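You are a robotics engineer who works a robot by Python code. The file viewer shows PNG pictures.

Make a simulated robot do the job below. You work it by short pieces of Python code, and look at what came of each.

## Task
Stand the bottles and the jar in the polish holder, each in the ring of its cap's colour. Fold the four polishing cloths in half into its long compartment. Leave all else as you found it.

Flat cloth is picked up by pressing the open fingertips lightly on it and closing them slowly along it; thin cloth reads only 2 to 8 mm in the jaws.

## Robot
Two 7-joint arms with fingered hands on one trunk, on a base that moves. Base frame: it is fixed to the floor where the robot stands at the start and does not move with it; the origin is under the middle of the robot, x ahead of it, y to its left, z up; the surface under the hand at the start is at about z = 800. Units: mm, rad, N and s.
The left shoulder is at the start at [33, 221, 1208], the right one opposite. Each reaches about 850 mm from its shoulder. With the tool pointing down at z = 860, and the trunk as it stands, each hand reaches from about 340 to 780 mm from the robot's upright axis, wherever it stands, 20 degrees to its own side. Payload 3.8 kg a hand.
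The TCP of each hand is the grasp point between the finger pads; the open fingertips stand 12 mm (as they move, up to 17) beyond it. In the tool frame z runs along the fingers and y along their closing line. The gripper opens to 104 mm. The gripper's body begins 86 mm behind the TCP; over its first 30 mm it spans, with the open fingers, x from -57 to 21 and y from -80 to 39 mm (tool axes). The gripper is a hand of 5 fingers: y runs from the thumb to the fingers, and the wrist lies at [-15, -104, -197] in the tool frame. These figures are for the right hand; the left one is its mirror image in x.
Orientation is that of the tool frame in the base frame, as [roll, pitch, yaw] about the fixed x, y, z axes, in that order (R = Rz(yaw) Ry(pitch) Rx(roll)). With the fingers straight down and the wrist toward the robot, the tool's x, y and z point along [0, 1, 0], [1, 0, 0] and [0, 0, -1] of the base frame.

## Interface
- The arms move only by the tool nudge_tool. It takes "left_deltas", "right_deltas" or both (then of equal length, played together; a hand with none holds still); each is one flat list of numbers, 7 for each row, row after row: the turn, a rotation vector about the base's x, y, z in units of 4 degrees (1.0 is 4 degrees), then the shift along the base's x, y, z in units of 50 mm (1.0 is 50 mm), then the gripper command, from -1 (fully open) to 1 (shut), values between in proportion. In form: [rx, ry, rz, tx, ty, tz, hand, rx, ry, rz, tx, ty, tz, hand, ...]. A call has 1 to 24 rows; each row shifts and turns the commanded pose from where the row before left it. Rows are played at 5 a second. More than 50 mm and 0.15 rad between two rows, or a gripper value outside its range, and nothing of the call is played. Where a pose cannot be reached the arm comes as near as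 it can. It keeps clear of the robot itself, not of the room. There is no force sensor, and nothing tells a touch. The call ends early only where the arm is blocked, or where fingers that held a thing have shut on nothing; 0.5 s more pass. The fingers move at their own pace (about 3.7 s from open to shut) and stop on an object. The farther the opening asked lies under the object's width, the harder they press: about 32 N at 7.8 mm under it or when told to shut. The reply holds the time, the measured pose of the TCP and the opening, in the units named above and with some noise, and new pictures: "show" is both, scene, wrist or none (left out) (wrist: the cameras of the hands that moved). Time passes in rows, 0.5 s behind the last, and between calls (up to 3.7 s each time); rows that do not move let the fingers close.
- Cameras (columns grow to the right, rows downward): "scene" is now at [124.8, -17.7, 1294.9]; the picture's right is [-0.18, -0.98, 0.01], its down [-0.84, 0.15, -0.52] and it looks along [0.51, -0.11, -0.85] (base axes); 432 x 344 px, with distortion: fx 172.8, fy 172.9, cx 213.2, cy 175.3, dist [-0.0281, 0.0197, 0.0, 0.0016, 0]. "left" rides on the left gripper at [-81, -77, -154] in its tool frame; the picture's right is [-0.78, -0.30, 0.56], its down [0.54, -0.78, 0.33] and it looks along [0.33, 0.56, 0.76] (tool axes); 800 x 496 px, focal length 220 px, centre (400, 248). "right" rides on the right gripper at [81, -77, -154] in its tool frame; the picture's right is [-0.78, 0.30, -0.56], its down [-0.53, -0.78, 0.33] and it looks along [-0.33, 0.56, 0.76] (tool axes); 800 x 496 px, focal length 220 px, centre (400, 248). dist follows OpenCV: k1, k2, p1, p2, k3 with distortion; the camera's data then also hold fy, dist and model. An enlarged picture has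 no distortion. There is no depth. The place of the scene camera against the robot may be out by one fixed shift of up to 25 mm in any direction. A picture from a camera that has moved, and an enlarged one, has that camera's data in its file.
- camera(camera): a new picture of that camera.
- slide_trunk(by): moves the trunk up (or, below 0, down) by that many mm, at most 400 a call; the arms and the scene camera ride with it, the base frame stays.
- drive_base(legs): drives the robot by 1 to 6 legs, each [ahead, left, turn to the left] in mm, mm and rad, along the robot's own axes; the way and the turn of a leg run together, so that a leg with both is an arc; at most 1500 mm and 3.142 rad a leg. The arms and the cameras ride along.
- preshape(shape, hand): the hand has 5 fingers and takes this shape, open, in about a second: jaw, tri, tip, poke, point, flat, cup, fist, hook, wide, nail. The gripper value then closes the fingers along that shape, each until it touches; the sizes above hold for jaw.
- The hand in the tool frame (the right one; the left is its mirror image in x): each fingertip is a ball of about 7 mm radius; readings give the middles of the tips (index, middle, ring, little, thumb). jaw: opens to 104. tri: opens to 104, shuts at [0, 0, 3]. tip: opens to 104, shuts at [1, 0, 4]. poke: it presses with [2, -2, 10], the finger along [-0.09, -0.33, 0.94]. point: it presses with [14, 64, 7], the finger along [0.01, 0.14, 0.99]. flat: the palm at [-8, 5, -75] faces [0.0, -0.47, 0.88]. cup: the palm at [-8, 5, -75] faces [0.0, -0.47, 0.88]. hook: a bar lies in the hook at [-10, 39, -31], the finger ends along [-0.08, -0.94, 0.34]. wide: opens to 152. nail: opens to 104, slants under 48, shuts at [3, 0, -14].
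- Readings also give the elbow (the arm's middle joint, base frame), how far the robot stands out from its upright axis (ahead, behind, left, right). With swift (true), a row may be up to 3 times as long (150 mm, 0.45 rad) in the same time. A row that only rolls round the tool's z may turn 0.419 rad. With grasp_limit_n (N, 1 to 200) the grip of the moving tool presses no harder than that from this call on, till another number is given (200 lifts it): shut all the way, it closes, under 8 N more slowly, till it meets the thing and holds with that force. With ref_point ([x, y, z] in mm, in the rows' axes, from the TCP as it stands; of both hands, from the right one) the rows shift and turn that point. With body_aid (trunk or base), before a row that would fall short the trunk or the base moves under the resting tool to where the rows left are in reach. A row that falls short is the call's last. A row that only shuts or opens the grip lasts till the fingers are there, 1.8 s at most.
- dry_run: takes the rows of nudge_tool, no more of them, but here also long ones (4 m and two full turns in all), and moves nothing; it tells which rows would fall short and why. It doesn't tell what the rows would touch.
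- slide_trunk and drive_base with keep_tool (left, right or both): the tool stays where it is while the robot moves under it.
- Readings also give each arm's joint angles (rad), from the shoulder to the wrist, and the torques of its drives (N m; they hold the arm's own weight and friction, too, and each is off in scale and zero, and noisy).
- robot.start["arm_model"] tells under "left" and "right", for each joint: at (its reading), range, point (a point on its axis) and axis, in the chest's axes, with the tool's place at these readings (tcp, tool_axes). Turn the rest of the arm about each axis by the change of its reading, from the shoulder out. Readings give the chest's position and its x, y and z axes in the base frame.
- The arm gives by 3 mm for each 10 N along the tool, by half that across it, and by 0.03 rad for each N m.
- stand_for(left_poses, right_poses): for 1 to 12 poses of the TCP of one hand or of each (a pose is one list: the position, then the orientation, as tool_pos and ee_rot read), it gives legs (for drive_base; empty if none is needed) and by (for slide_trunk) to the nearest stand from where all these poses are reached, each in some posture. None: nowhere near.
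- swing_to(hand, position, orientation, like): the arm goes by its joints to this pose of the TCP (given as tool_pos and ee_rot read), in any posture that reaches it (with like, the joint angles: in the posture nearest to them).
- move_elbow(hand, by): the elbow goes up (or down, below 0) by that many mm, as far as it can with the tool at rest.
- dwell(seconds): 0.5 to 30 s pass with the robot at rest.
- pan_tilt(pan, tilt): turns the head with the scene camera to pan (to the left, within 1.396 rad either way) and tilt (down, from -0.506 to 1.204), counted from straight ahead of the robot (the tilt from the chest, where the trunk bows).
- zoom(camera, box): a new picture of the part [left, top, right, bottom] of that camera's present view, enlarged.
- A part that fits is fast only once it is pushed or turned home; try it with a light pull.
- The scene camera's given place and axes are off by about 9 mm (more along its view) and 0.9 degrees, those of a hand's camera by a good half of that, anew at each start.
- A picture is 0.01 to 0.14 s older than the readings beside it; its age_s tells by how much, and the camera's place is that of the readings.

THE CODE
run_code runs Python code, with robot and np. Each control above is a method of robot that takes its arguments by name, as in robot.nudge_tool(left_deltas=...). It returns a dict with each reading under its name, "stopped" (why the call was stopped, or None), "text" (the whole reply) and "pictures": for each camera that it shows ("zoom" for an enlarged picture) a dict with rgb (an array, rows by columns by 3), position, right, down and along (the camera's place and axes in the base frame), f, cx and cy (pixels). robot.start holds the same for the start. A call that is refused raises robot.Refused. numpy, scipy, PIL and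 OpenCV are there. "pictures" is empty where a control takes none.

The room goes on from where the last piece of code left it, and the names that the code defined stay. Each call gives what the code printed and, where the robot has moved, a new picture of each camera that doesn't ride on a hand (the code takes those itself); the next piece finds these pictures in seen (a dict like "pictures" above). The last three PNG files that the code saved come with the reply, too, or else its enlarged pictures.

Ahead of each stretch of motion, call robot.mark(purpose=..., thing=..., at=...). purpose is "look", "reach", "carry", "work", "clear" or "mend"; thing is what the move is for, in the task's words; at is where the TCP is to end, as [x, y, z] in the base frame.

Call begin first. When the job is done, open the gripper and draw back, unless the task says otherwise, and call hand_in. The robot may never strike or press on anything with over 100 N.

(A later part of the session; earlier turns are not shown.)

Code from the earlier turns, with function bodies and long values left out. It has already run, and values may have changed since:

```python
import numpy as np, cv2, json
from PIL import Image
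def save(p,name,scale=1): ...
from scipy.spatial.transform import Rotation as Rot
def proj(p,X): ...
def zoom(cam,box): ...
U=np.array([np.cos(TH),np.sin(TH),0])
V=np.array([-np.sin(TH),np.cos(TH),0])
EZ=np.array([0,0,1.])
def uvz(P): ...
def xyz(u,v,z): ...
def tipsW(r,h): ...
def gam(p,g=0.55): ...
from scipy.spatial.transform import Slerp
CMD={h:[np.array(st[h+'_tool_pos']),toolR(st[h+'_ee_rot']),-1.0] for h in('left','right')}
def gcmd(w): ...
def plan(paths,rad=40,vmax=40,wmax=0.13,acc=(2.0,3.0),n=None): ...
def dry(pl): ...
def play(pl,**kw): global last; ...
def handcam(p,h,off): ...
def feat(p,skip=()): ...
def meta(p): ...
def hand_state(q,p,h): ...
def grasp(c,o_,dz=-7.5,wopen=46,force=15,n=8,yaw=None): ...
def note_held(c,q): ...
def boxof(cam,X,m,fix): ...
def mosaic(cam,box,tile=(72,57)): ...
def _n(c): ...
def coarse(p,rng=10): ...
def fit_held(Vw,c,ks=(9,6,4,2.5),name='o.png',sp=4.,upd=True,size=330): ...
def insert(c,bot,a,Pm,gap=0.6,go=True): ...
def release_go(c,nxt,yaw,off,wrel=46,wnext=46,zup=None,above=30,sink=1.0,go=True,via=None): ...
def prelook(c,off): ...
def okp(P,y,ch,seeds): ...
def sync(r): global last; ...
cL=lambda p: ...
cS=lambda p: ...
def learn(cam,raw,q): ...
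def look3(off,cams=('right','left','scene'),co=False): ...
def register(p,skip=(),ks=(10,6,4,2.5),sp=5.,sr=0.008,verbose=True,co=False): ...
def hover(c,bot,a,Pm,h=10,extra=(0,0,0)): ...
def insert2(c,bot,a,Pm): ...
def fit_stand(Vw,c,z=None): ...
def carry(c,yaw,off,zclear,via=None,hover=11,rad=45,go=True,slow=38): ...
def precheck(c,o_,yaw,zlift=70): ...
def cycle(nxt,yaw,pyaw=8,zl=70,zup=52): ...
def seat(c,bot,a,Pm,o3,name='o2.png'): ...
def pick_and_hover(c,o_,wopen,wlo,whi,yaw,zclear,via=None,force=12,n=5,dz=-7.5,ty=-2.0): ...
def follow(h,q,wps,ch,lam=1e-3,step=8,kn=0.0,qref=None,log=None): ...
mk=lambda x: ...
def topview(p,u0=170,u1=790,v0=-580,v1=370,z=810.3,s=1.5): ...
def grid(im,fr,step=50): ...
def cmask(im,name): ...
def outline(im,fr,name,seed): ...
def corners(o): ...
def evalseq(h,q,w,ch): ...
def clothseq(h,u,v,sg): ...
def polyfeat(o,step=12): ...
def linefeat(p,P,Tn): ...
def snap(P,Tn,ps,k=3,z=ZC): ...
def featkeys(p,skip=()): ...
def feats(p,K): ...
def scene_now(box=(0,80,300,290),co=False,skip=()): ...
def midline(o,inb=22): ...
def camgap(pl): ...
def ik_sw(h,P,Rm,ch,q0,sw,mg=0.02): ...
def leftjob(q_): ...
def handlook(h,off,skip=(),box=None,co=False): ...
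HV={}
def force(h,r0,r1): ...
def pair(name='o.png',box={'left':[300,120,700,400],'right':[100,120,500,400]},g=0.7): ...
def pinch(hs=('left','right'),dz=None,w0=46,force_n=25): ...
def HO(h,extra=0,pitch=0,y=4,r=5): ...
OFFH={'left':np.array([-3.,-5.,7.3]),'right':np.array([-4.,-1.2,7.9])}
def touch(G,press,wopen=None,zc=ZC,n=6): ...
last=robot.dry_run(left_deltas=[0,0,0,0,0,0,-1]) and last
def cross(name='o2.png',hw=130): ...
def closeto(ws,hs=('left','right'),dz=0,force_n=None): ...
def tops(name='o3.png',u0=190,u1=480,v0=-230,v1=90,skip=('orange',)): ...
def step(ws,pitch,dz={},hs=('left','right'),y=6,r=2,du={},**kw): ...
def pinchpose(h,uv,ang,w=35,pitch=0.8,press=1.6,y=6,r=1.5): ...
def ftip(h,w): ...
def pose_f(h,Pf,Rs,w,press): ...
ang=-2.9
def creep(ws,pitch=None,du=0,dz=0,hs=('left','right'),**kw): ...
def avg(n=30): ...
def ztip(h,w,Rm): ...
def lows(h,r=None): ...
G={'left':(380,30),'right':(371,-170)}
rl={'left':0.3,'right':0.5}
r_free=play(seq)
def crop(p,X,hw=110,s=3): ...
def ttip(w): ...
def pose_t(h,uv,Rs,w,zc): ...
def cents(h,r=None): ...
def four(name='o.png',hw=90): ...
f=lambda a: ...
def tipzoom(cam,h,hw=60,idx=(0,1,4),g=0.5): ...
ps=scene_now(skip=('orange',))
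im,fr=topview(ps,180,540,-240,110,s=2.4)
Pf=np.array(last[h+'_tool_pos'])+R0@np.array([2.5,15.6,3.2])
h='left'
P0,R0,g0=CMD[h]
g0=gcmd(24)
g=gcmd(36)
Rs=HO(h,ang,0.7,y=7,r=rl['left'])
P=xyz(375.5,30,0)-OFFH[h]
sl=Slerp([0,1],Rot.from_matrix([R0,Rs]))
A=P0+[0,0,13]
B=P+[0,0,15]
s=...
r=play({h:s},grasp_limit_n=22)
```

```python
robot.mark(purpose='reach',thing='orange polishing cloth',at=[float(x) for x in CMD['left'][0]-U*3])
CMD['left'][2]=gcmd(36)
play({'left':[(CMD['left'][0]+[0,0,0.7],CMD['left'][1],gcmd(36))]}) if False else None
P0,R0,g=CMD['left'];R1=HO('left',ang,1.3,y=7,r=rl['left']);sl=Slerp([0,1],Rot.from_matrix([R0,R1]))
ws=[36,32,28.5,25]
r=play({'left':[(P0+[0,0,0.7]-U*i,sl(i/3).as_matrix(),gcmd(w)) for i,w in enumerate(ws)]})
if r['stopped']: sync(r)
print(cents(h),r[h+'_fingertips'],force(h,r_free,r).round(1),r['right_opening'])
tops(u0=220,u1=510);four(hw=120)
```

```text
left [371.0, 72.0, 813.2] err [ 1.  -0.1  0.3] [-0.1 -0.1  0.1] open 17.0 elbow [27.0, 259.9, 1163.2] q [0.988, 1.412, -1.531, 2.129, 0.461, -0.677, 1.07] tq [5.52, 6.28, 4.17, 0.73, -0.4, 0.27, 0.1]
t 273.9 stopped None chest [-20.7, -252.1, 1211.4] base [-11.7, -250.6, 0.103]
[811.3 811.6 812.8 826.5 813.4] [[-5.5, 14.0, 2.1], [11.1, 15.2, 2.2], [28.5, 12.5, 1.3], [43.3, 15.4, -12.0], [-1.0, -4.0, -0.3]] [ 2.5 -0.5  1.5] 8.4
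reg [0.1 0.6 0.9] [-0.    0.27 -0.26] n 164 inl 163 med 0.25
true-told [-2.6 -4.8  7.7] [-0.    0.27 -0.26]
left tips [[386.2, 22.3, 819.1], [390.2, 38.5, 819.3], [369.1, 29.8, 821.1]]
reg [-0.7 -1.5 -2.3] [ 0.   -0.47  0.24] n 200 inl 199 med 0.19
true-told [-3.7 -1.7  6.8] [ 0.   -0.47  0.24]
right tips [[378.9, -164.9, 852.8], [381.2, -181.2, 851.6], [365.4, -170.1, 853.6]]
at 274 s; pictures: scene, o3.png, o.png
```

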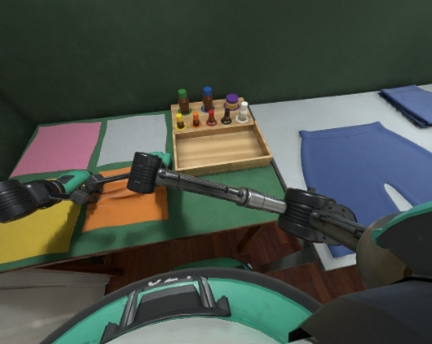

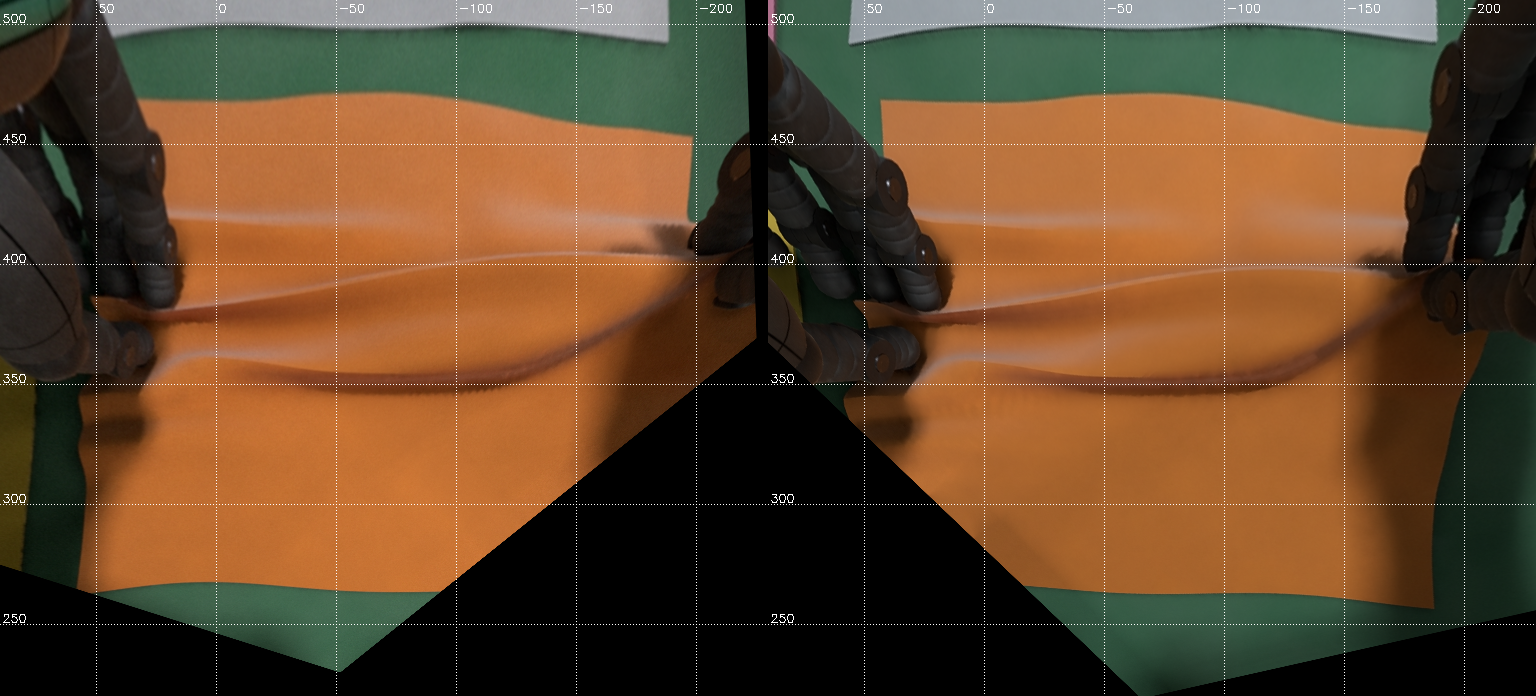

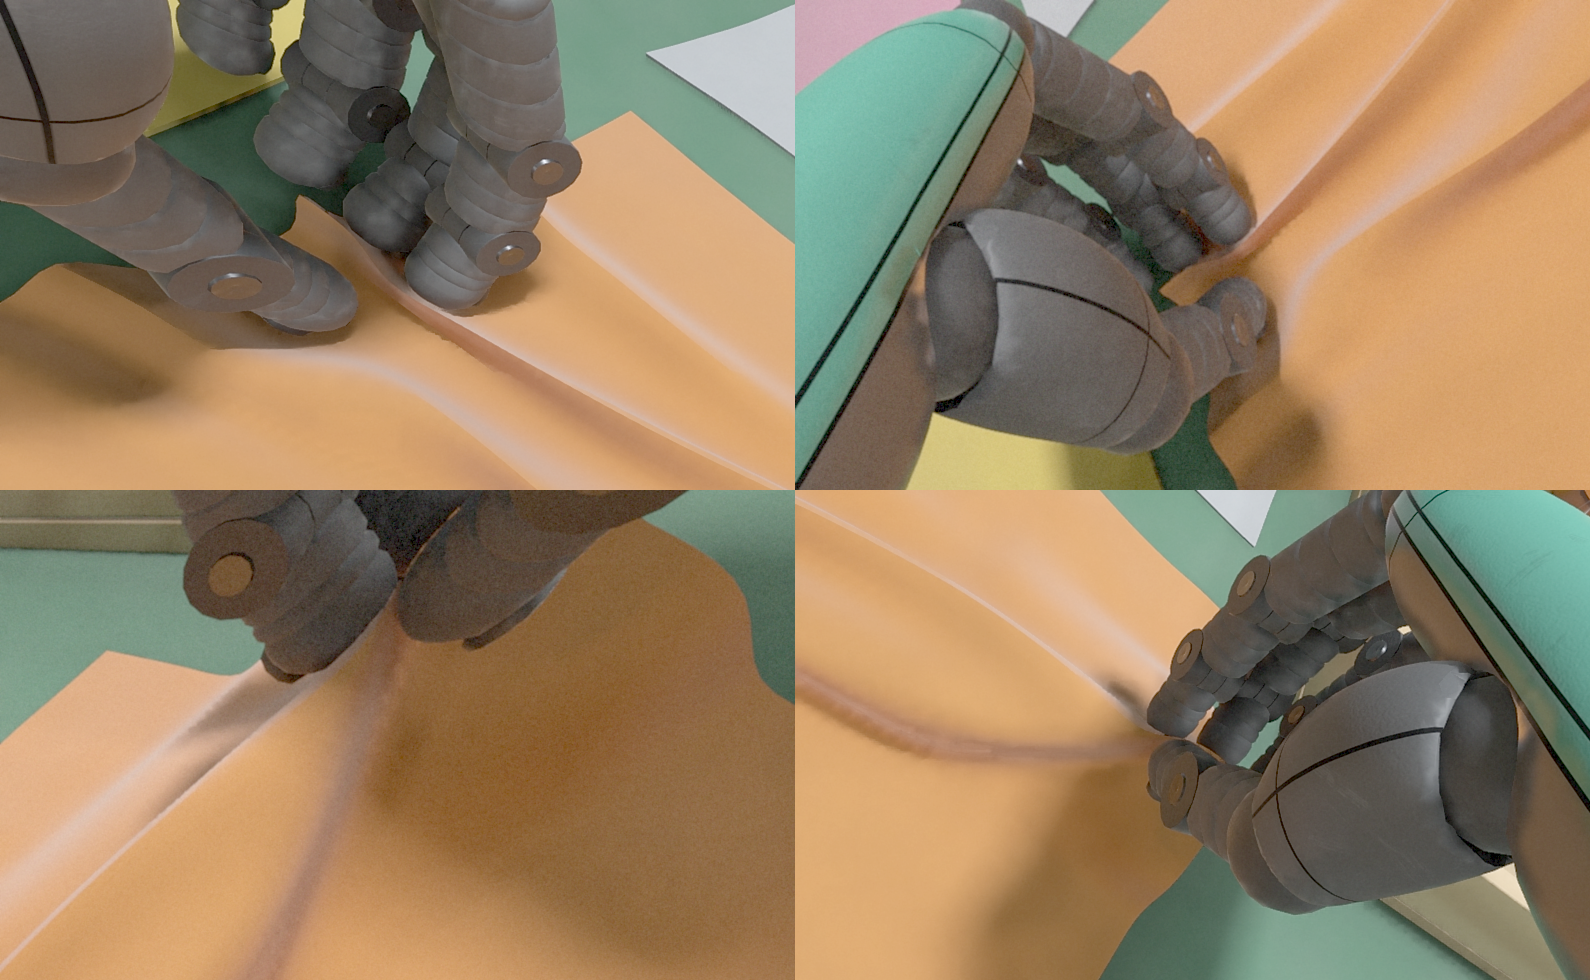

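```python
P0,R0,g=CMD['left'];R1=HO('left',ang,3.0,y=7,r=rl['left'])
robot.mark(purpose='reach',thing='orange polishing cloth',at=[float(x) for x in P0])
r=play({'left':[(P0+[0,0,-0.6],R1,g)]+[(P0+[0,0,-0.6-0.1*i]+V*0.25*(i%2),R1,1.0) for i in range(7)]},grasp_limit_n=6)
if r['stopped']: sync(r)
print(cents(h),r[h+'_fingertips'],force(h,r_free,r).round(1),r['right_opening'])
four(hw=120)
```

```text
left [370.9, 71.7, 813.4] err [ 0.9 -0.4  1.7] [-0.1 -0.1  0.1] open 8.4 elbow [24.0, 261.1, 1163.9] q [0.97, 1.421, -1.529, 2.138, 0.393, -0.656, 1.124] tq [4.12, 5.37, 3.03, 0.34, -0.2, -0.01, 0.1]
t 275.9 stopped None chest [-21.0, -252.4, 1211.4] base [-11.7, -250.6, 0.103]
[810.5 809.7 813.1 826.2 812. ] [[-6.2, 11.5, 3.3], [10.5, 11.9, 4.5], [28.8, 8.2, 1.4], [41.6, 9.1, -11.4], [-0.8, -4.8, 1.1]] [ 1.9 -0.3  5.7] 8.4
at 276 s; pictures: scene, o.png
```

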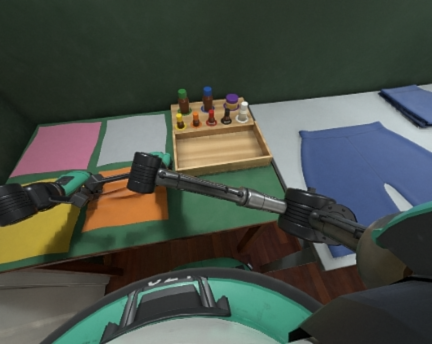

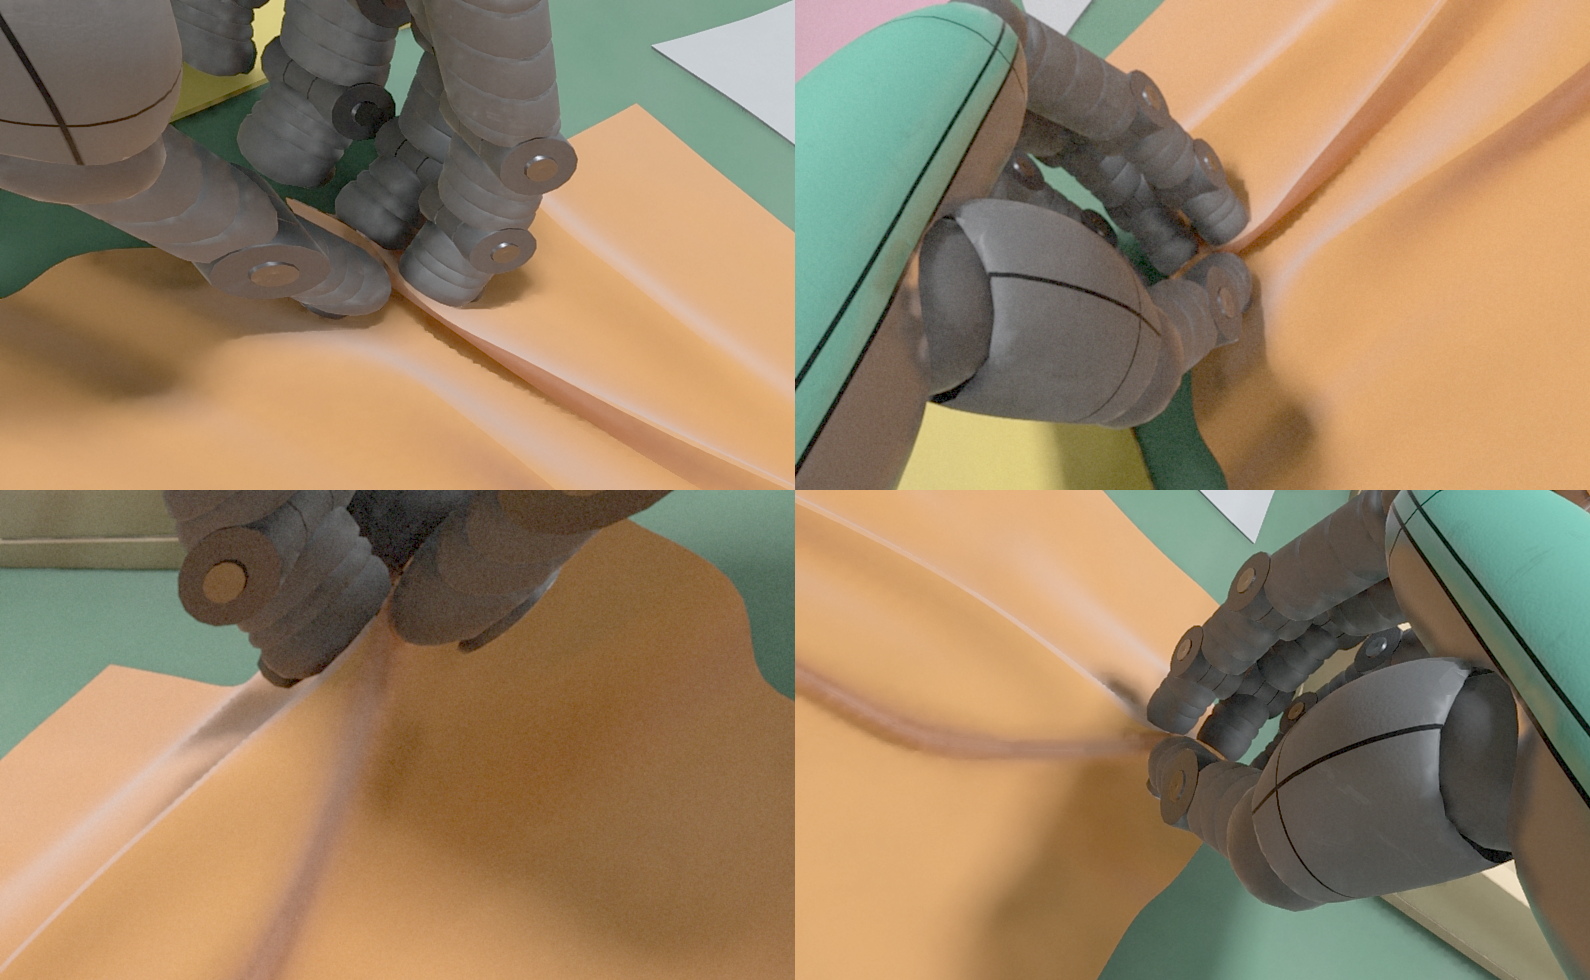

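```python
def T(h,u,v,z): return xyz(u,v,z)-OFFH[h]
for h in G: print(h,uvz(np.array(last[h+'_tool_pos'])+OFFH[h]))
SG={'left':1,'right':-1}
O={h:HO(h,0,0,y=7,r=0.5) for h in G}
w={'left':[(T('left',380,30,870),O['left'],1.0),(T('left',395,22,950),O['left'],1.0),(T('left',415,-5,1005),O['left'],1.0)],
   'right':[(T('right',378,-171,880),O['right'],1.0),(T('right',395,-179,950),O['right'],1.0),(T('right',415,-206,1005),O['right'],1.0)]}
pl=plan(w,rad=30,vmax=24);print(camgap(pl),dry(pl))
```

```text
left [373.36577675  29.52704546 820.59964263]
right [ 370.68528999 -169.91156849  856.58411674]
[67, 63, 61, 60, 60, 60, 60, 59, 59, 59, 59] every row is in reach
left fingertips at the last pose, as now bent (base frame): [[427.0, 35.0, 994.0], [428.0, 52.0, 993.0], [425.0, 69.0, 996.0], [426.0, 83.0, 1009.0], [411.0, 41.0, 996.0]]
right fingertips at the last pose, as now bent (base frame): [[444.0, -155.0, 994.0], [449.0, -172.0, 994.0], [449.0, -188.0, 995.0], [455.0, -203.0, 1008.0], [431.0, -163.0, 996.0]]
at 276 s; pictures: scene
```

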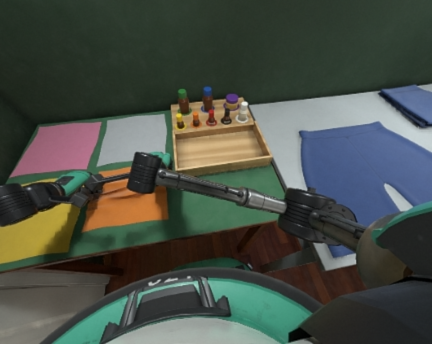

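```python
robot.mark(purpose='carry',thing='orange polishing cloth',at=[float(x) for x in w['right'][-1][0]])
r=play(pl)
if r['stopped']: sync(r)
def wide(name='o.png',g=0.7):
    Image.fromarray(np.hstack([gam(robot.camera(camera=c)['pictures'][c],g)['rgb'] for c in('left','right')])).save(name)
wide()
save(zoom('scene',[40,60,280,260]),'o2.png')
```

```text
left [416.1, 41.5, 996.8] err [ 0.3 -0.  -1. ] [ 0.2  0.2 -0.2] open 8.0 elbow [51.0, 260.0, 1187.1] q [1.292, 1.367, -1.234, 2.225, 1.058, -1.126, 0.813] tq [8.31, 2.41, 5.85, -1.08, -0.87, 0.62, 0.27]
right [437.4, -162.6, 996.5] err [-0.6  0.3 -0.1] [ 0.2 -0.  -0.1] open 6.0 elbow [279.1, -485.9, 1037.0] q [0.962, 0.229, -0.974, 1.946, 0.382, -1.806, 0.984] tq [10.46, -2.68, 5.61, 5.21, -0.7, 0.22, 0.08]
t 278.7 stopped None chest [-20.8, -251.9, 1211.3] base [-11.7, -250.6, 0.103]
at 280 s; pictures: scene, o.png, o2.png
```

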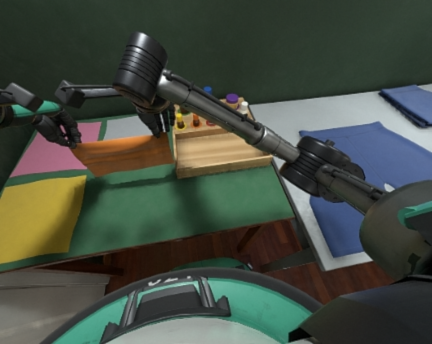

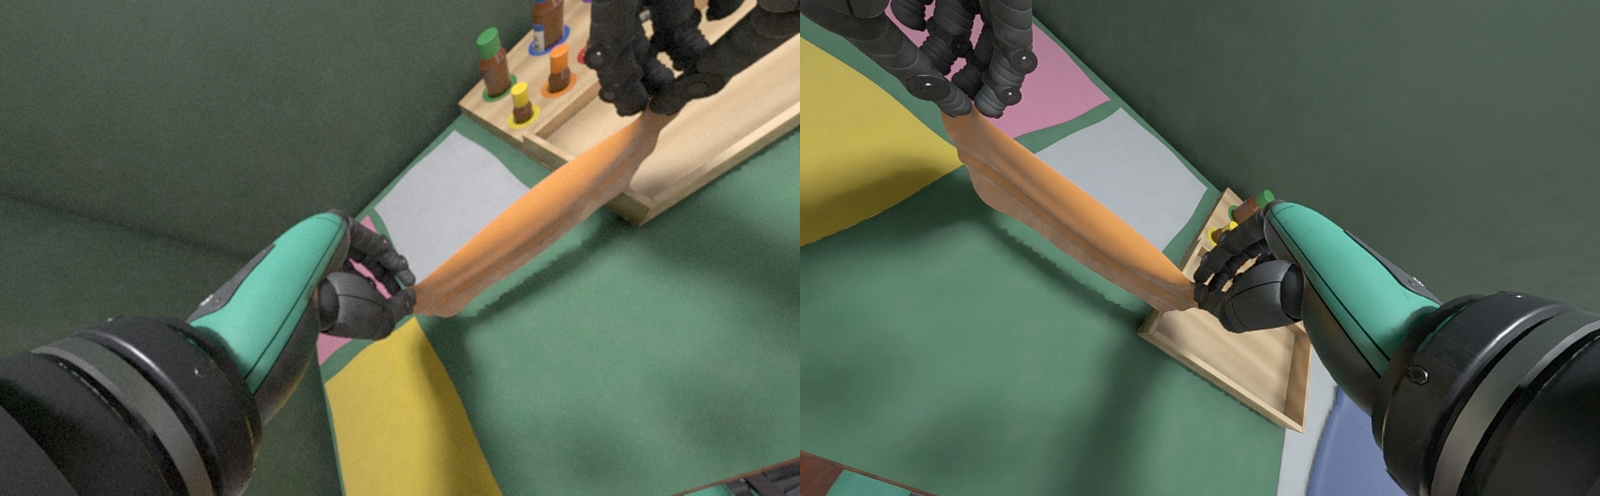

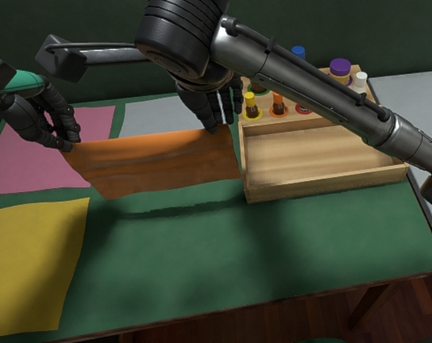

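```python
def frontview(p,u,v0,v1,z0=820,z1=1030,s=3):
    zz,vv=np.meshgrid(np.arange(z1,z0,-1/s),np.arange(v1,v0,-1/s),indexing='ij')
    X=u*U+vv[...,None]*V+zz[...,None]*EZ;uv=proj(p,X.reshape(-1,3)).reshape(*zz.shape,2).astype(np.float32)
    im=cv2.remap(p['rgb'],uv[...,0],uv[...,1],cv2.INTER_LINEAR)
    for z in range(840,z1,20):
        y=int((z1-z)*s);im[y,::4]=255;cv2.putText(im,str(z),(2,y-2),0,0.4,(255,255,255),1)
    for v in range(-700,500,50):
        x=int((v1-v)*s)
        if 0<=x<im.shape[1]: im[::4,x]=255;cv2.putText(im,str(v),(x+2,12),0,0.4,(255,255,255),1)
    return im
ps=scene_now(skip=('orange',))
Image.fromarray(frontview(ps,412,-270,60)).save('o.png')
four('o2.png',hw=170)
```

```text
reg [ 0.8 -0.7  0.9] [0.04 0.09 0.03] n 388 inl 381 med 0.33
at 280 s; pictures: o.png, o2.png
```

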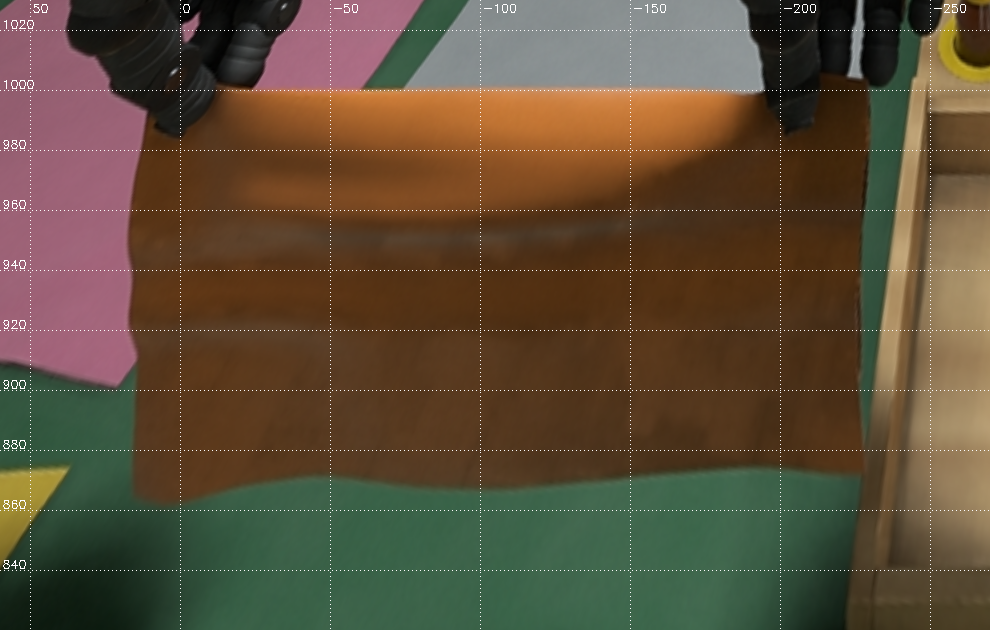

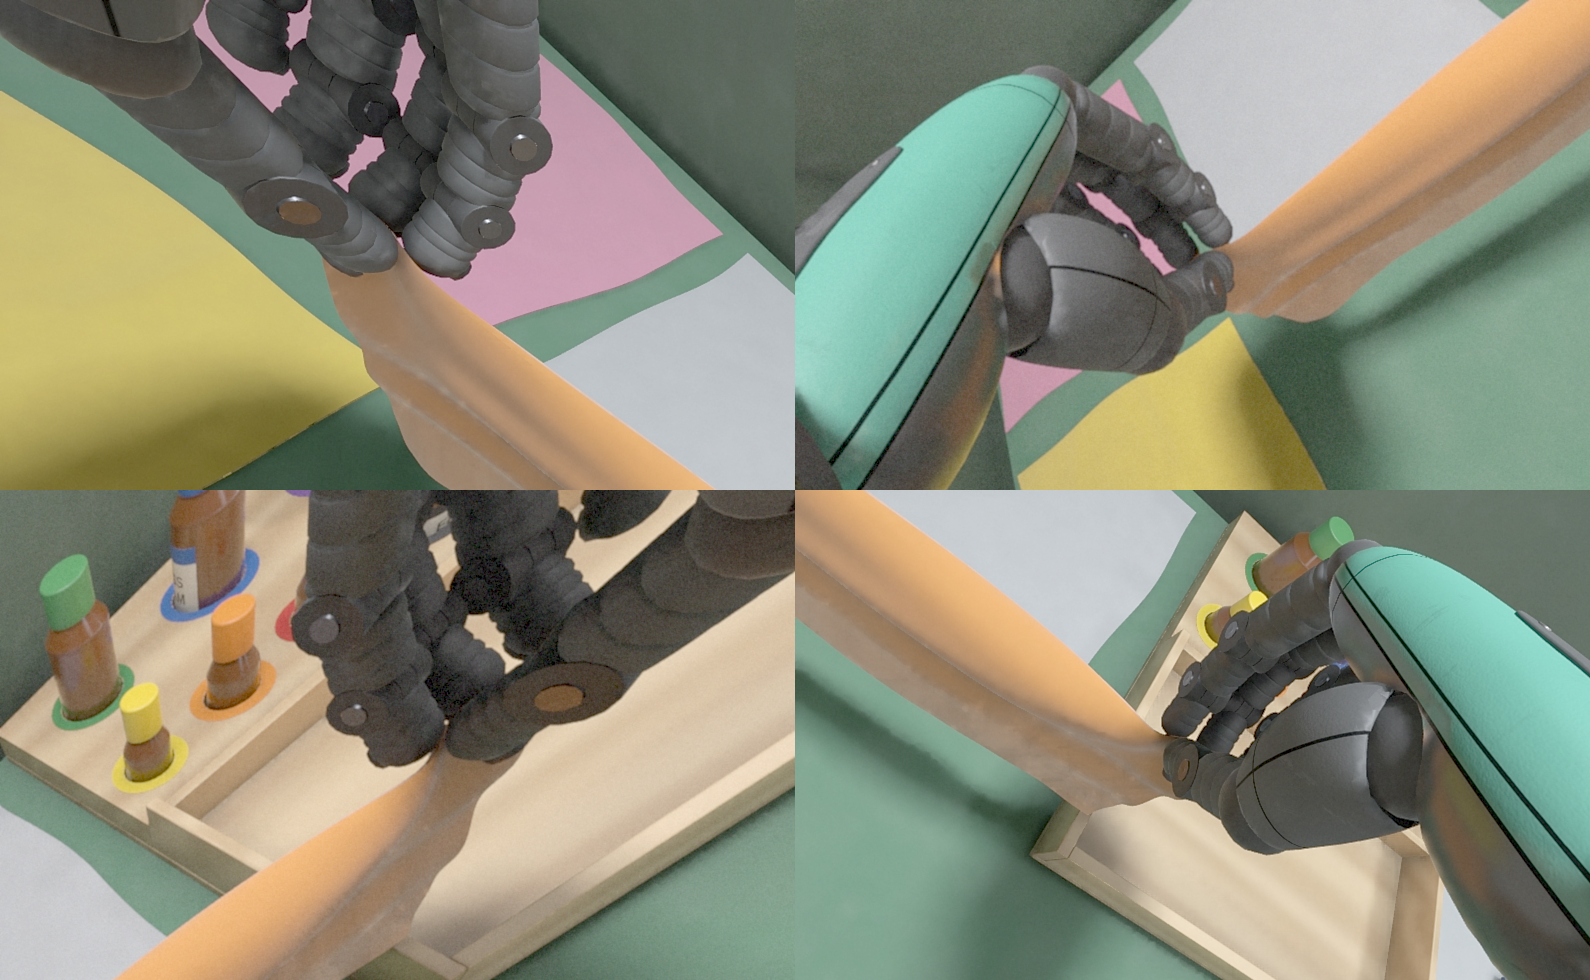

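```python
ims=[frontview(ps,412,-270,60,z0=800,s=2.2)]
for h in('left','right'):
    raw=mosaic(h,[300,20,740,470] if h=='left' else [60,20,500,470],tile=(400,248))
    try:
        q=register(handcam(raw,h,OFFH[h]),ks=(14,8,4,2.5),skip=('orange',),sr=0.008);o,_=hand_state(q,raw,h)
    except Exception as e: print(e);q=handcam(raw,h,OFFH[h])
    HV[h]=q;print(uvz(q['position']))
    ims.append(frontview(gam(q,0.7),412,-270,60,z0=800,s=2.2))
print(uvz(ps['position']))
Image.fromarray(np.vstack([np.hstack(ims[:2]),np.hstack([ims[0],ims[2]])])).save('o.png')
```

```text
reg [-1.7  1.7 -2.4] [-0.17  0.2  -0.2 ] n 328 inl 314 med 0.36
true-told [-4.3 -4.1  4.3] [-0.17  0.2  -0.2 ]
[ 334.73762382  -72.80442031 1155.00915325]
reg [-1.  -1.  -4.5] [-0.19 -0.35  0.3 ] n 221 inl 220 med 0.2
true-told [-4.2 -1.7  4.6] [-0.19 -0.35  0.3 ]
[ 327.71882799 -136.65845444 1152.00901722]
[  71.17875162 -282.54049311 1310.92840508]
at 280 s; pictures: o.png
```

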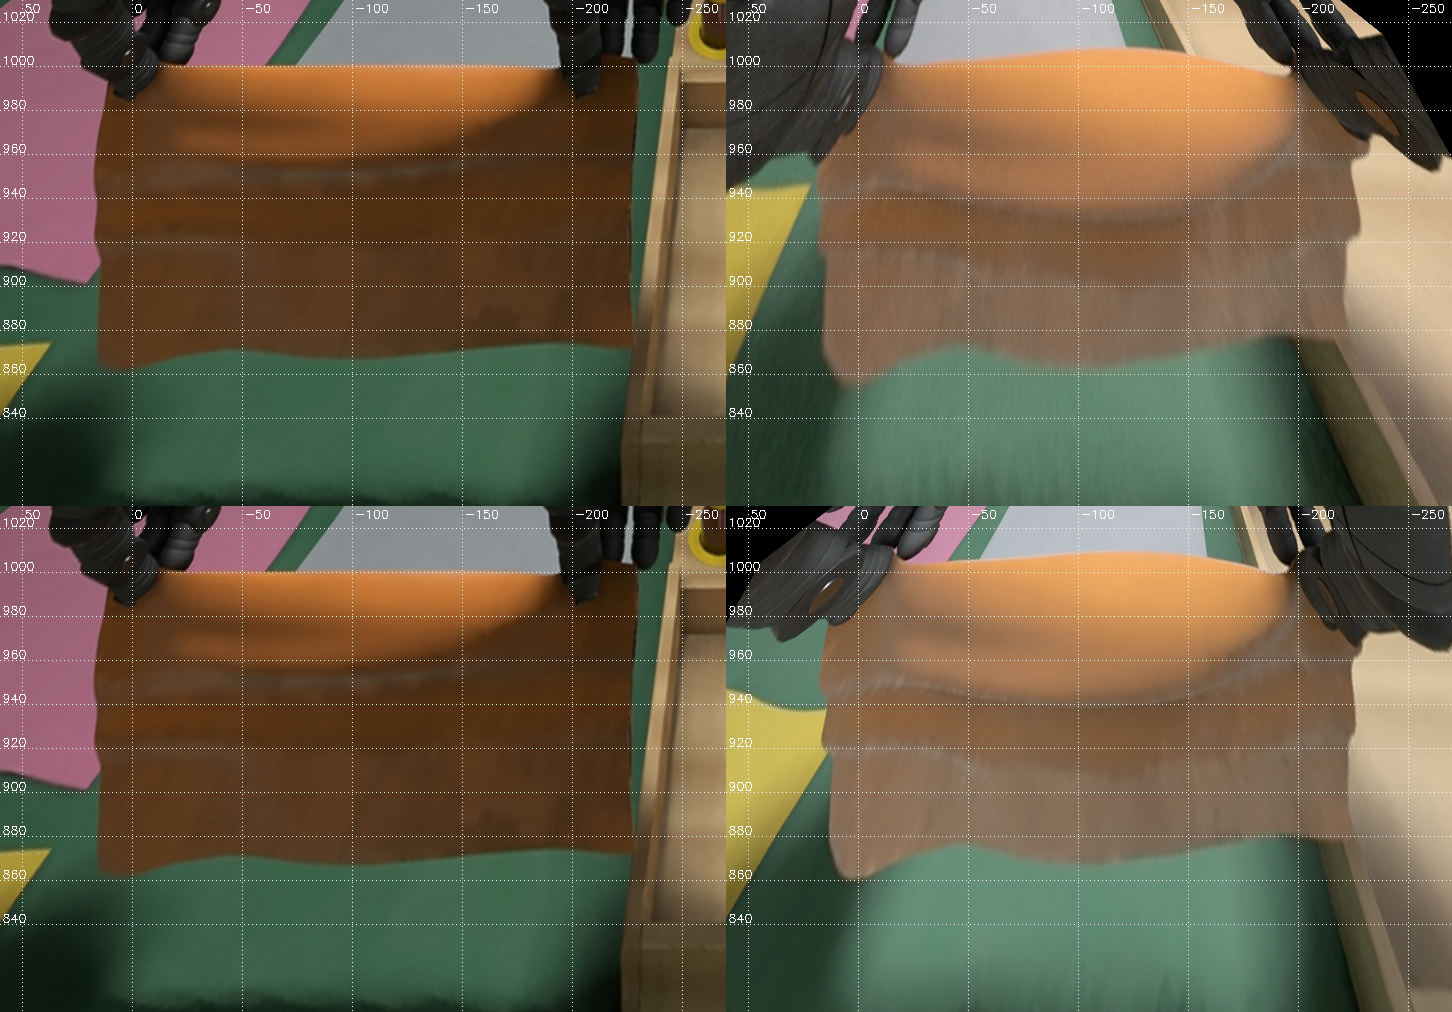

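```python
OFFH['left']=np.array([-4.3,-4.1,4.5]);OFFH['right']=np.array([-4.2,-1.7,4.6])
VC=-390;O={h:HO(h,0,0,y=7,r=0.5) for h in G};O2={h:HO(h,0,-6,y=8,r=0.5) for h in G}
w={h:[(T(h,470,-250+SG[h]*100.5,1012),O[h],1.0),(T(h,540,VC+SG[h]*100,1008),O2[h],1.0),(T(h,553,VC+SG[h]*99.5,978),O2[h],1.0)] for h in G}
pl=plan(w,rad=50,vmax=30,acc=(3,5));print(camgap(pl),dry(pl))
O3={h:HO(h,0,-18,y=9,r=1.0) for h in G}
lay={h:[(T(h,556,VC+SG[h]*99.5,960),O2[h],1.0),(T(h,535,VC+SG[h]*99.5,940),O2[h],1.0),(T(h,475,VC+SG[h]*99,882),O3[h],1.0),(T(h,428,VC+SG[h]*99,848),O3[h],1.0)] for h in G}
pl2=plan({h:w[h]+lay[h] for h in G},rad=30,vmax=45,acc=(0.5,0.5));print(len(pl2['left']),camgap(pl2),dry(pl2))
```

```text
[59, 59, 59, 58, 58, 58, 57, 57, 56, 56, 56, 55, 54, 54, 54, 54] every row is in reach
left fingertips at the last pose, as now bent (base frame): [[593.0, -236.0, 969.0], [595.0, -219.0, 968.0], [592.0, -202.0, 972.0], [596.0, -188.0, 983.0], [580.0, -230.0, 972.0]]
right fingertips at the last pose, as now bent (base frame): [[609.0, -423.0, 970.0], [613.0, -439.0, 969.0], [613.0, -456.0, 973.0], [621.0, -470.0, 984.0], [598.0, -432.0, 973.0]]
13 [59, 58, 58, 57, 57, 56, 55, 54, 54, 52, 48, 46, 46] every row is in reach
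left fingertips at the last pose, as now bent (base frame): [[467.0, -249.0, 837.0], [469.0, -232.0, 835.0], [467.0, -215.0, 840.0], [474.0, -201.0, 851.0], [455.0, -243.0, 843.0]]
right fingertips at the last pose, as now bent (base frame): [[483.0, -435.0, 838.0], [487.0, -451.0, 838.0], [489.0, -467.0, 842.0], [499.0, -481.0, 852.0], [473.0, -443.0, 844.0]]
at 280 s; pictures: scene
```

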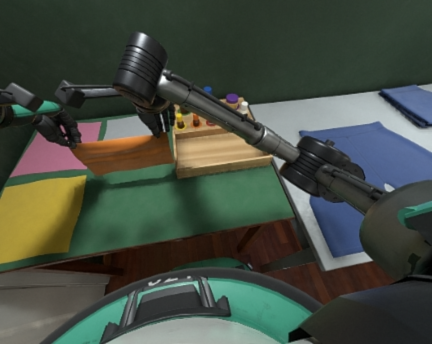

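```python
robot.mark(purpose='carry',thing='orange polishing cloth',at=[float(x) for x in lay['right'][-1][0]])
r=play(pl)
if r['stopped']: sync(r)
def relook(skip):
    for h in('left','right'):
        raw=mosaic(h,[300,20,740,470] if h=='left' else [60,20,500,470],tile=(400,248))
        q=register(handcam(raw,h,OFFH[h]),ks=(14,8,4,2.5),skip=skip,sr=0.008);o,_=hand_state(q,raw,h);HV[h]=q;NEW[h]=o
        print(h,'tcp',uvz(np.array(last[h+'_tool_pos'])+o).round(1))
NEW={};relook(('orange',))
wide();ps=scene_now(box=(100,40,330,230),skip=('orange',))
Image.fromarray(frontview(ps,550,-570,-220,z0=800)).save('o2.png')
```

```text
left [584.2, -230.1, 972.7] err [ 0.7 -0.4 -0.8] [-0.  -0.2 -0.1] open 8.0 elbow [277.9, 31.9, 1157.9] q [1.456, 0.204, -1.374, 1.251, 0.918, -1.304, 0.916] tq [14.2, -1.52, 5.87, 0.1, -0.85, 0.62, 0.09]
right [603.4, -430.5, 973.0] err [ 0.1 -0.4 -0.4] [ 0.  -0.4  0.2] open 5.2 elbow [252.9, -617.1, 1071.1] q [0.934, 0.675, -0.599, 1.548, 0.805, -1.438, 0.319] tq [11.57, 4.02, 6.14, 6.07, -0.31, 0.44, 0.1]
t 283.8 stopped None chest [-21.1, -252.0, 1212.3] base [-11.7, -250.6, 0.103]
reg [-2.5  3.9  1.8] [ 0.02  0.05 -0.17] n 250 inl 248 med 0.41
true-told [-6.7 -0.3  6.3] [ 0.02  0.05 -0.17]
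left tcp [ 551.6 -286.9  979. ]
reg [-4.1  7.   1.3] [-0.76 -0.17  0.42] n 191 inl 191 med 0.24
true-told [-7.4  3.8  7. ] [-0.76 -0.17  0.42]
right tcp [ 550.5 -484.1  980. ]
reg [-0.7  1.9 -0.6] [-0.12 -0.09 -0.09] n 164 inl 163 med 0.12
at 284 s; pictures: scene, o.png, o2.png
```

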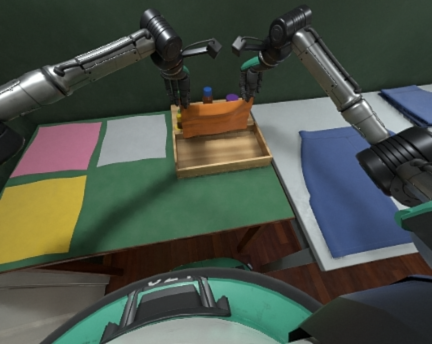

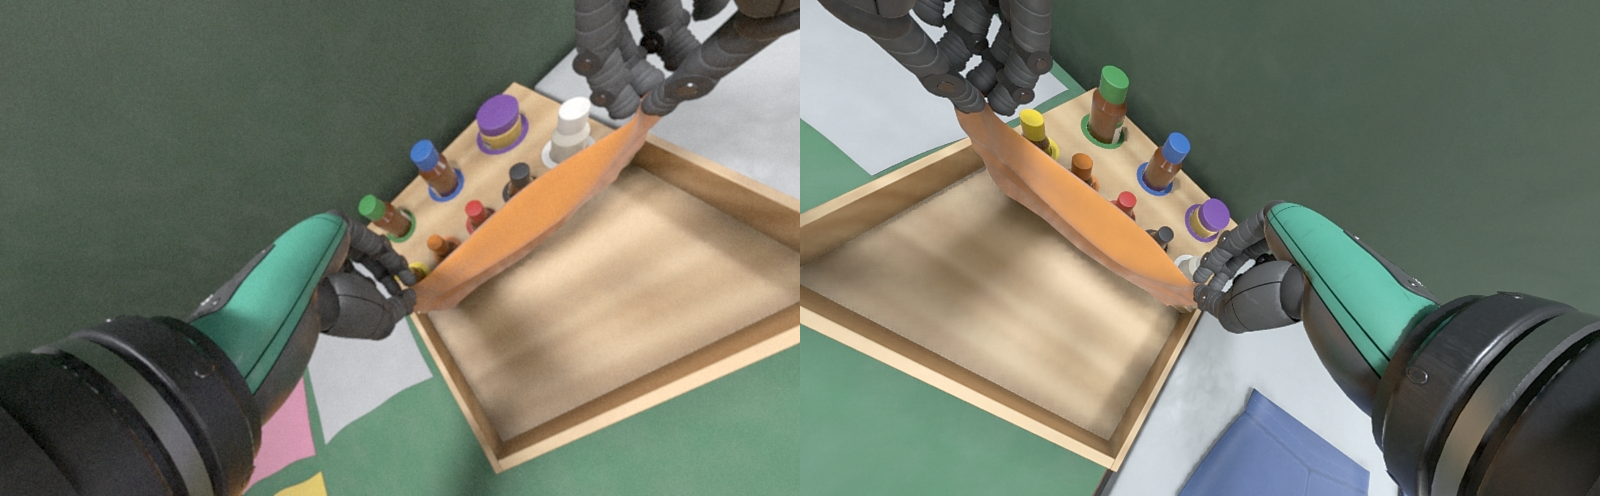

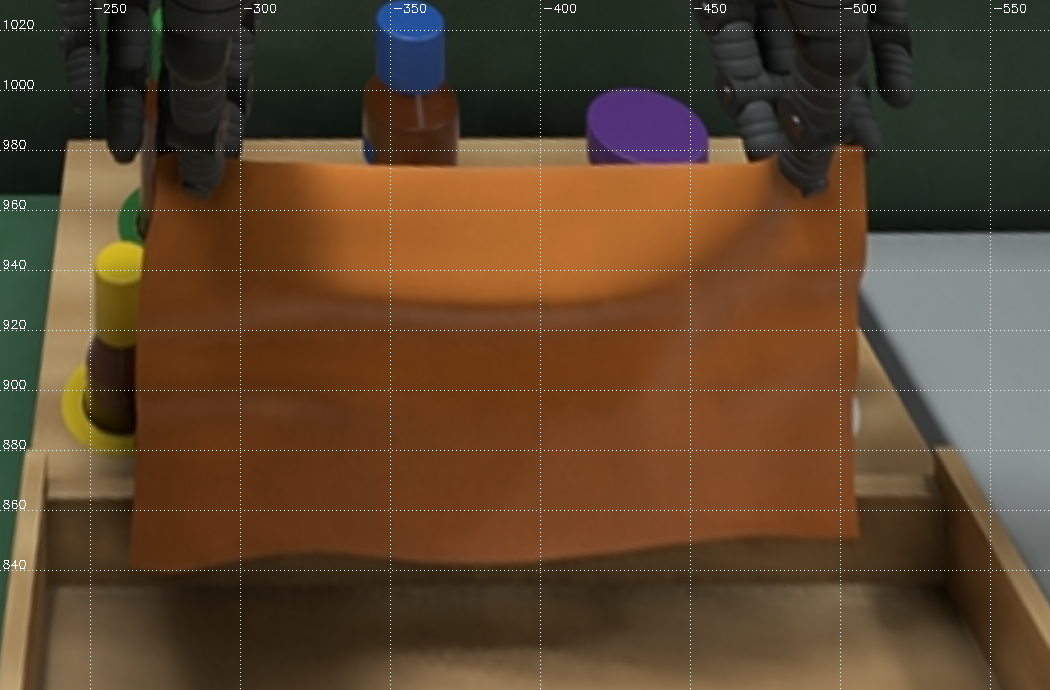

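```python
OFFH['left']=np.array([-6.5,-0.5,6.5]);OFFH['right']=np.array([-7,3.0,7.0])
O3={h:HO(h,0,-18,y=9,r=2.5) for h in G}
lay={h:[(T(h,556,VC+SG[h]*99,958),O2[h],1.0),(T(h,536,VC+SG[h]*99,938),O2[h],1.0),(T(h,478,VC+SG[h]*99,884),O3[h],1.0),(T(h,445,VC+SG[h]*98.5,862),O3[h],1.0)] for h in G}
pl=plan(lay,rad=8,vmax=14,acc=(2,3));print(len(pl['left']),camgap(pl))
r=play(pl)
if r['stopped']: sync(r)
relook(('orange',));wide()
def boxview(name='o2.png',z=824):
    global ps
    ps=scene_now(box=(100,40,330,230),skip=tuple(MOVED))
    ims=[grid(*topview(gam(p,0.8),380,590,-560,-220,z=z,s=2.3),step=20) for p in(ps,HV['left'],HV['right'])]
    Image.fromarray(np.vstack([np.hstack(ims[1:]),np.hstack([ims[0],ims[0]*0])])).save(name)
MOVED=['orange'];boxview()
```

```text
15 [54, 54, 54, 54, 54, 54, 55, 55, 55, 56, 56, 55, 55, 55, 55]
left [479.3, -245.0, 854.8] err [ 0.9  0.1 -0.7] [0.1 0.1 0.2] open 8.0 elbow [258.1, 52.1, 1103.0] q [1.267, 0.279, -1.473, 1.449, 0.937, -1.314, 1.066] tq [12.39, -0.97, 5.77, 1.49, -0.57, 0.46, 0.13]
right [498.8, -445.2, 854.6] err [ 0.3 -0.6 -0.4] [ 0.1 -0.1 -0.1] open 5.2 elbow [189.9, -653.0, 1037.0] q [0.611, 0.808, -0.597, 1.737, 0.855, -1.414, 0.403] tq [9.84, 5.56, 6.37, 5.5, -0.02, 0.22, 0.02]
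t 287.5 stopped None chest [-21.0, -252.0, 1211.6] base [-11.7, -250.6, 0.103]
reg [1.2 0.8 2.2] [-0.03  0.1  -0.27] n 181 inl 178 med 0.22
true-told [-5.2  0.1  8.6] [-0.03  0.1  -0.27]
left tcp [ 447.3 -291.   863.4]
reg [-0.6  0.3  1.3] [-0.3  -0.07  0.46] n 175 inl 175 med 0.21
true-told [-6.9  2.7  8.7] [-0.3  -0.07  0.46]
right tcp [ 445.3 -489.4  863.3]
reg [0.5 0.2 0.3] [ 0.    0.06 -0.01] n 256 inl 253 med 0.25
at 288 s; pictures: scene, o.png, o2.png
```

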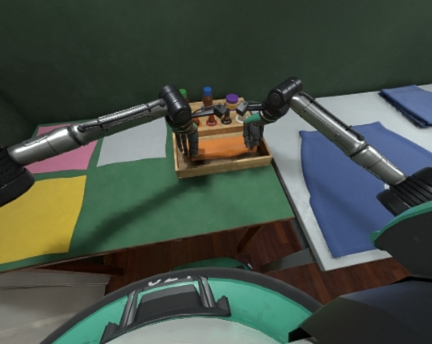

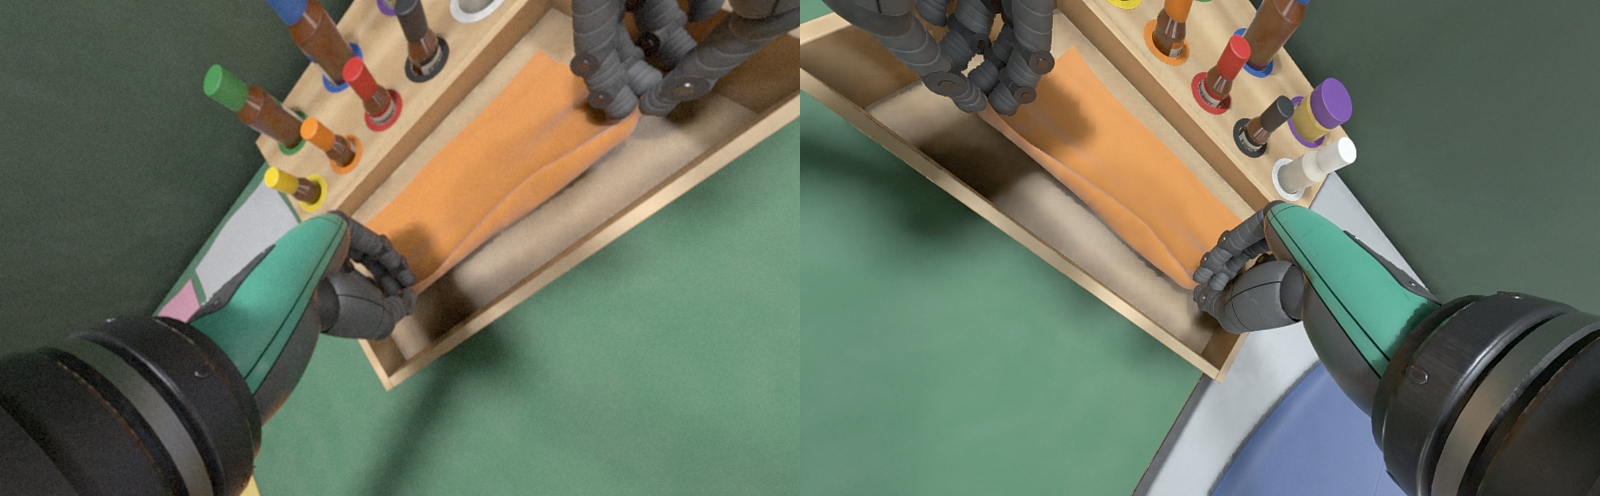

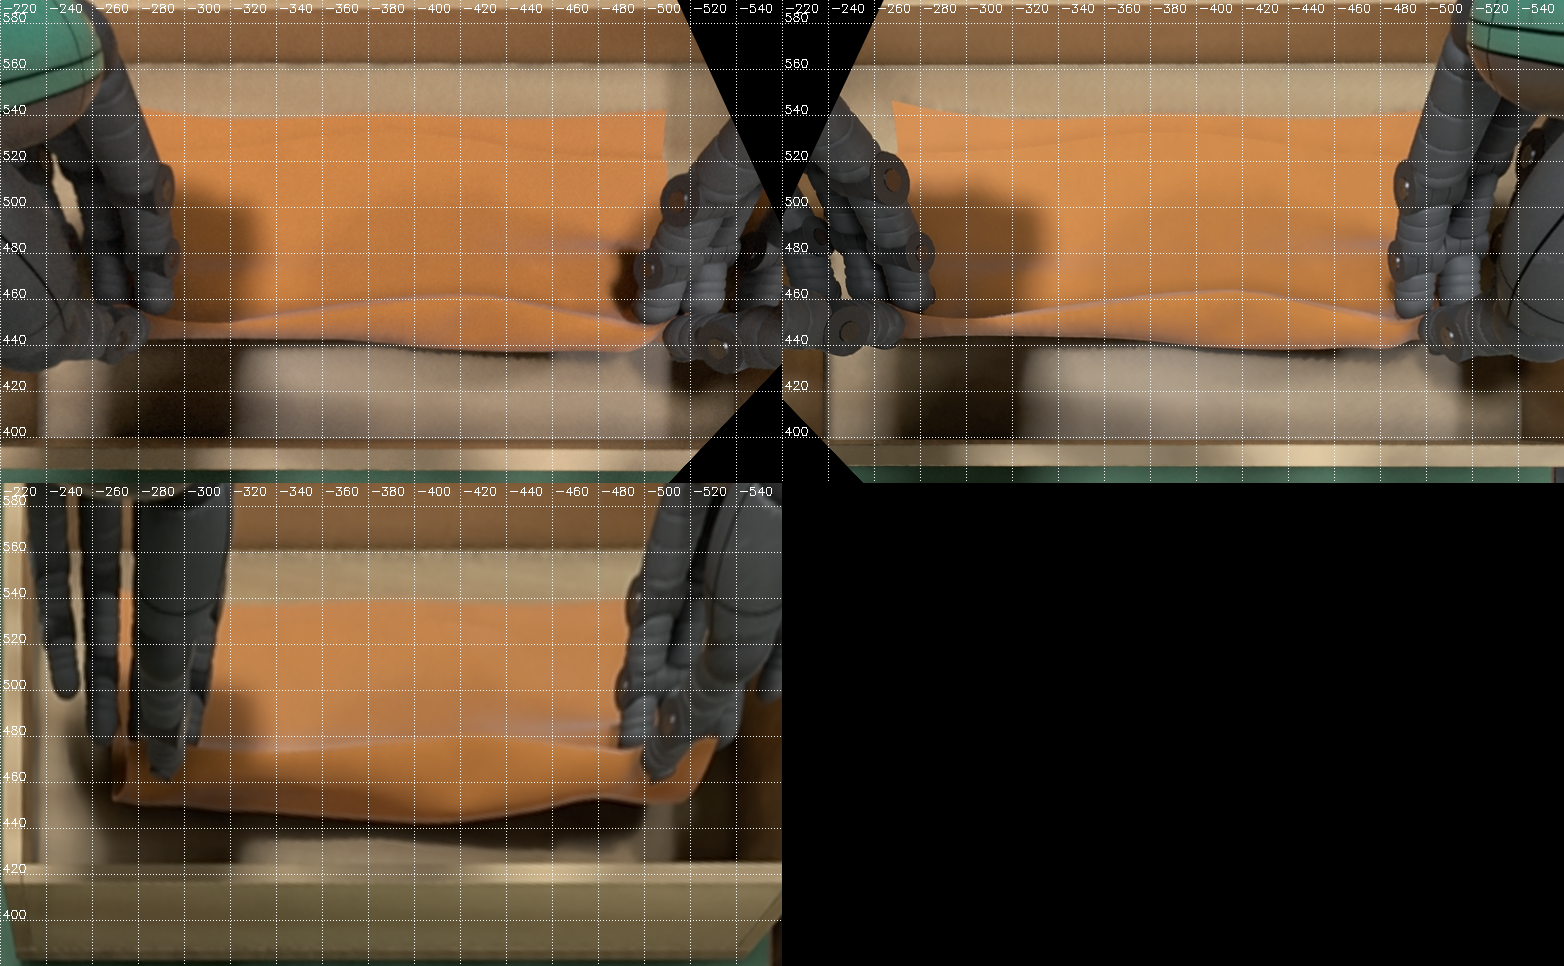

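```python
OFFH['left']=np.array([-5.2,0.1,8.6]);OFFH['right']=np.array([-6.9,2.7,8.7])
lay={h:[(T(h,434,VC+SG[h]*98,852),O3[h],1.0),(T(h,428,VC+SG[h]*97.5,844),O3[h],1.0)] for h in G}
pl=plan(lay,rad=4,n=4);print(camgap(pl))
r=play(pl)
if r['stopped']: sync(r)
relook(('orange',));boxview();four(hw=170)
```

```text
[54, 53, 52, 52]
left [461.2, -248.7, 834.7] err [ 0.9 -0.3 -0.7] [0.1 0.1 0.2] open 8.0 elbow [252.1, 55.0, 1092.2] q [1.227, 0.291, -1.497, 1.494, 0.892, -1.3, 1.115] tq [12.44, -2.09, 5.88, 0.86, -0.57, 0.32, 0.05]
right [481.6, -445.6, 834.5] err [ 0.2 -0.6 -0.8] [-0.1 -0.1 -0.1] open 5.2 elbow [176.9, -662.1, 1036.1] q [0.553, 0.846, -0.62, 1.78, 0.845, -1.358, 0.438] tq [9.5, 5.6, 6.58, 5.5, -0.06, 0.26, 0.03]
t 288.7 stopped None chest [-21.1, -252.0, 1212.0] base [-11.7, -250.6, 0.103]
reg [ 0.1 -0.3  0.6] [ 0.04  0.15 -0.22] n 133 inl 132 med 0.18
true-told [-5.3 -0.2  9.2] [ 0.04  0.15 -0.22]
left tcp [ 428.8 -293.1  843.9]
reg [-1.1  1.1 -0.4] [-0.25 -0.12  0.3 ] n 125 inl 125 med 0.12
true-told [-7.3  3.3  8.7] [-0.25 -0.12  0.3 ]
right tcp [ 427.8 -487.5  843.2]
reg [-0.5 -0.5 -0.8] [ 0.05 -0.07 -0.01] n 238 inl 238 med 0.17
at 289 s; pictures: scene, o2.png, o.png
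```

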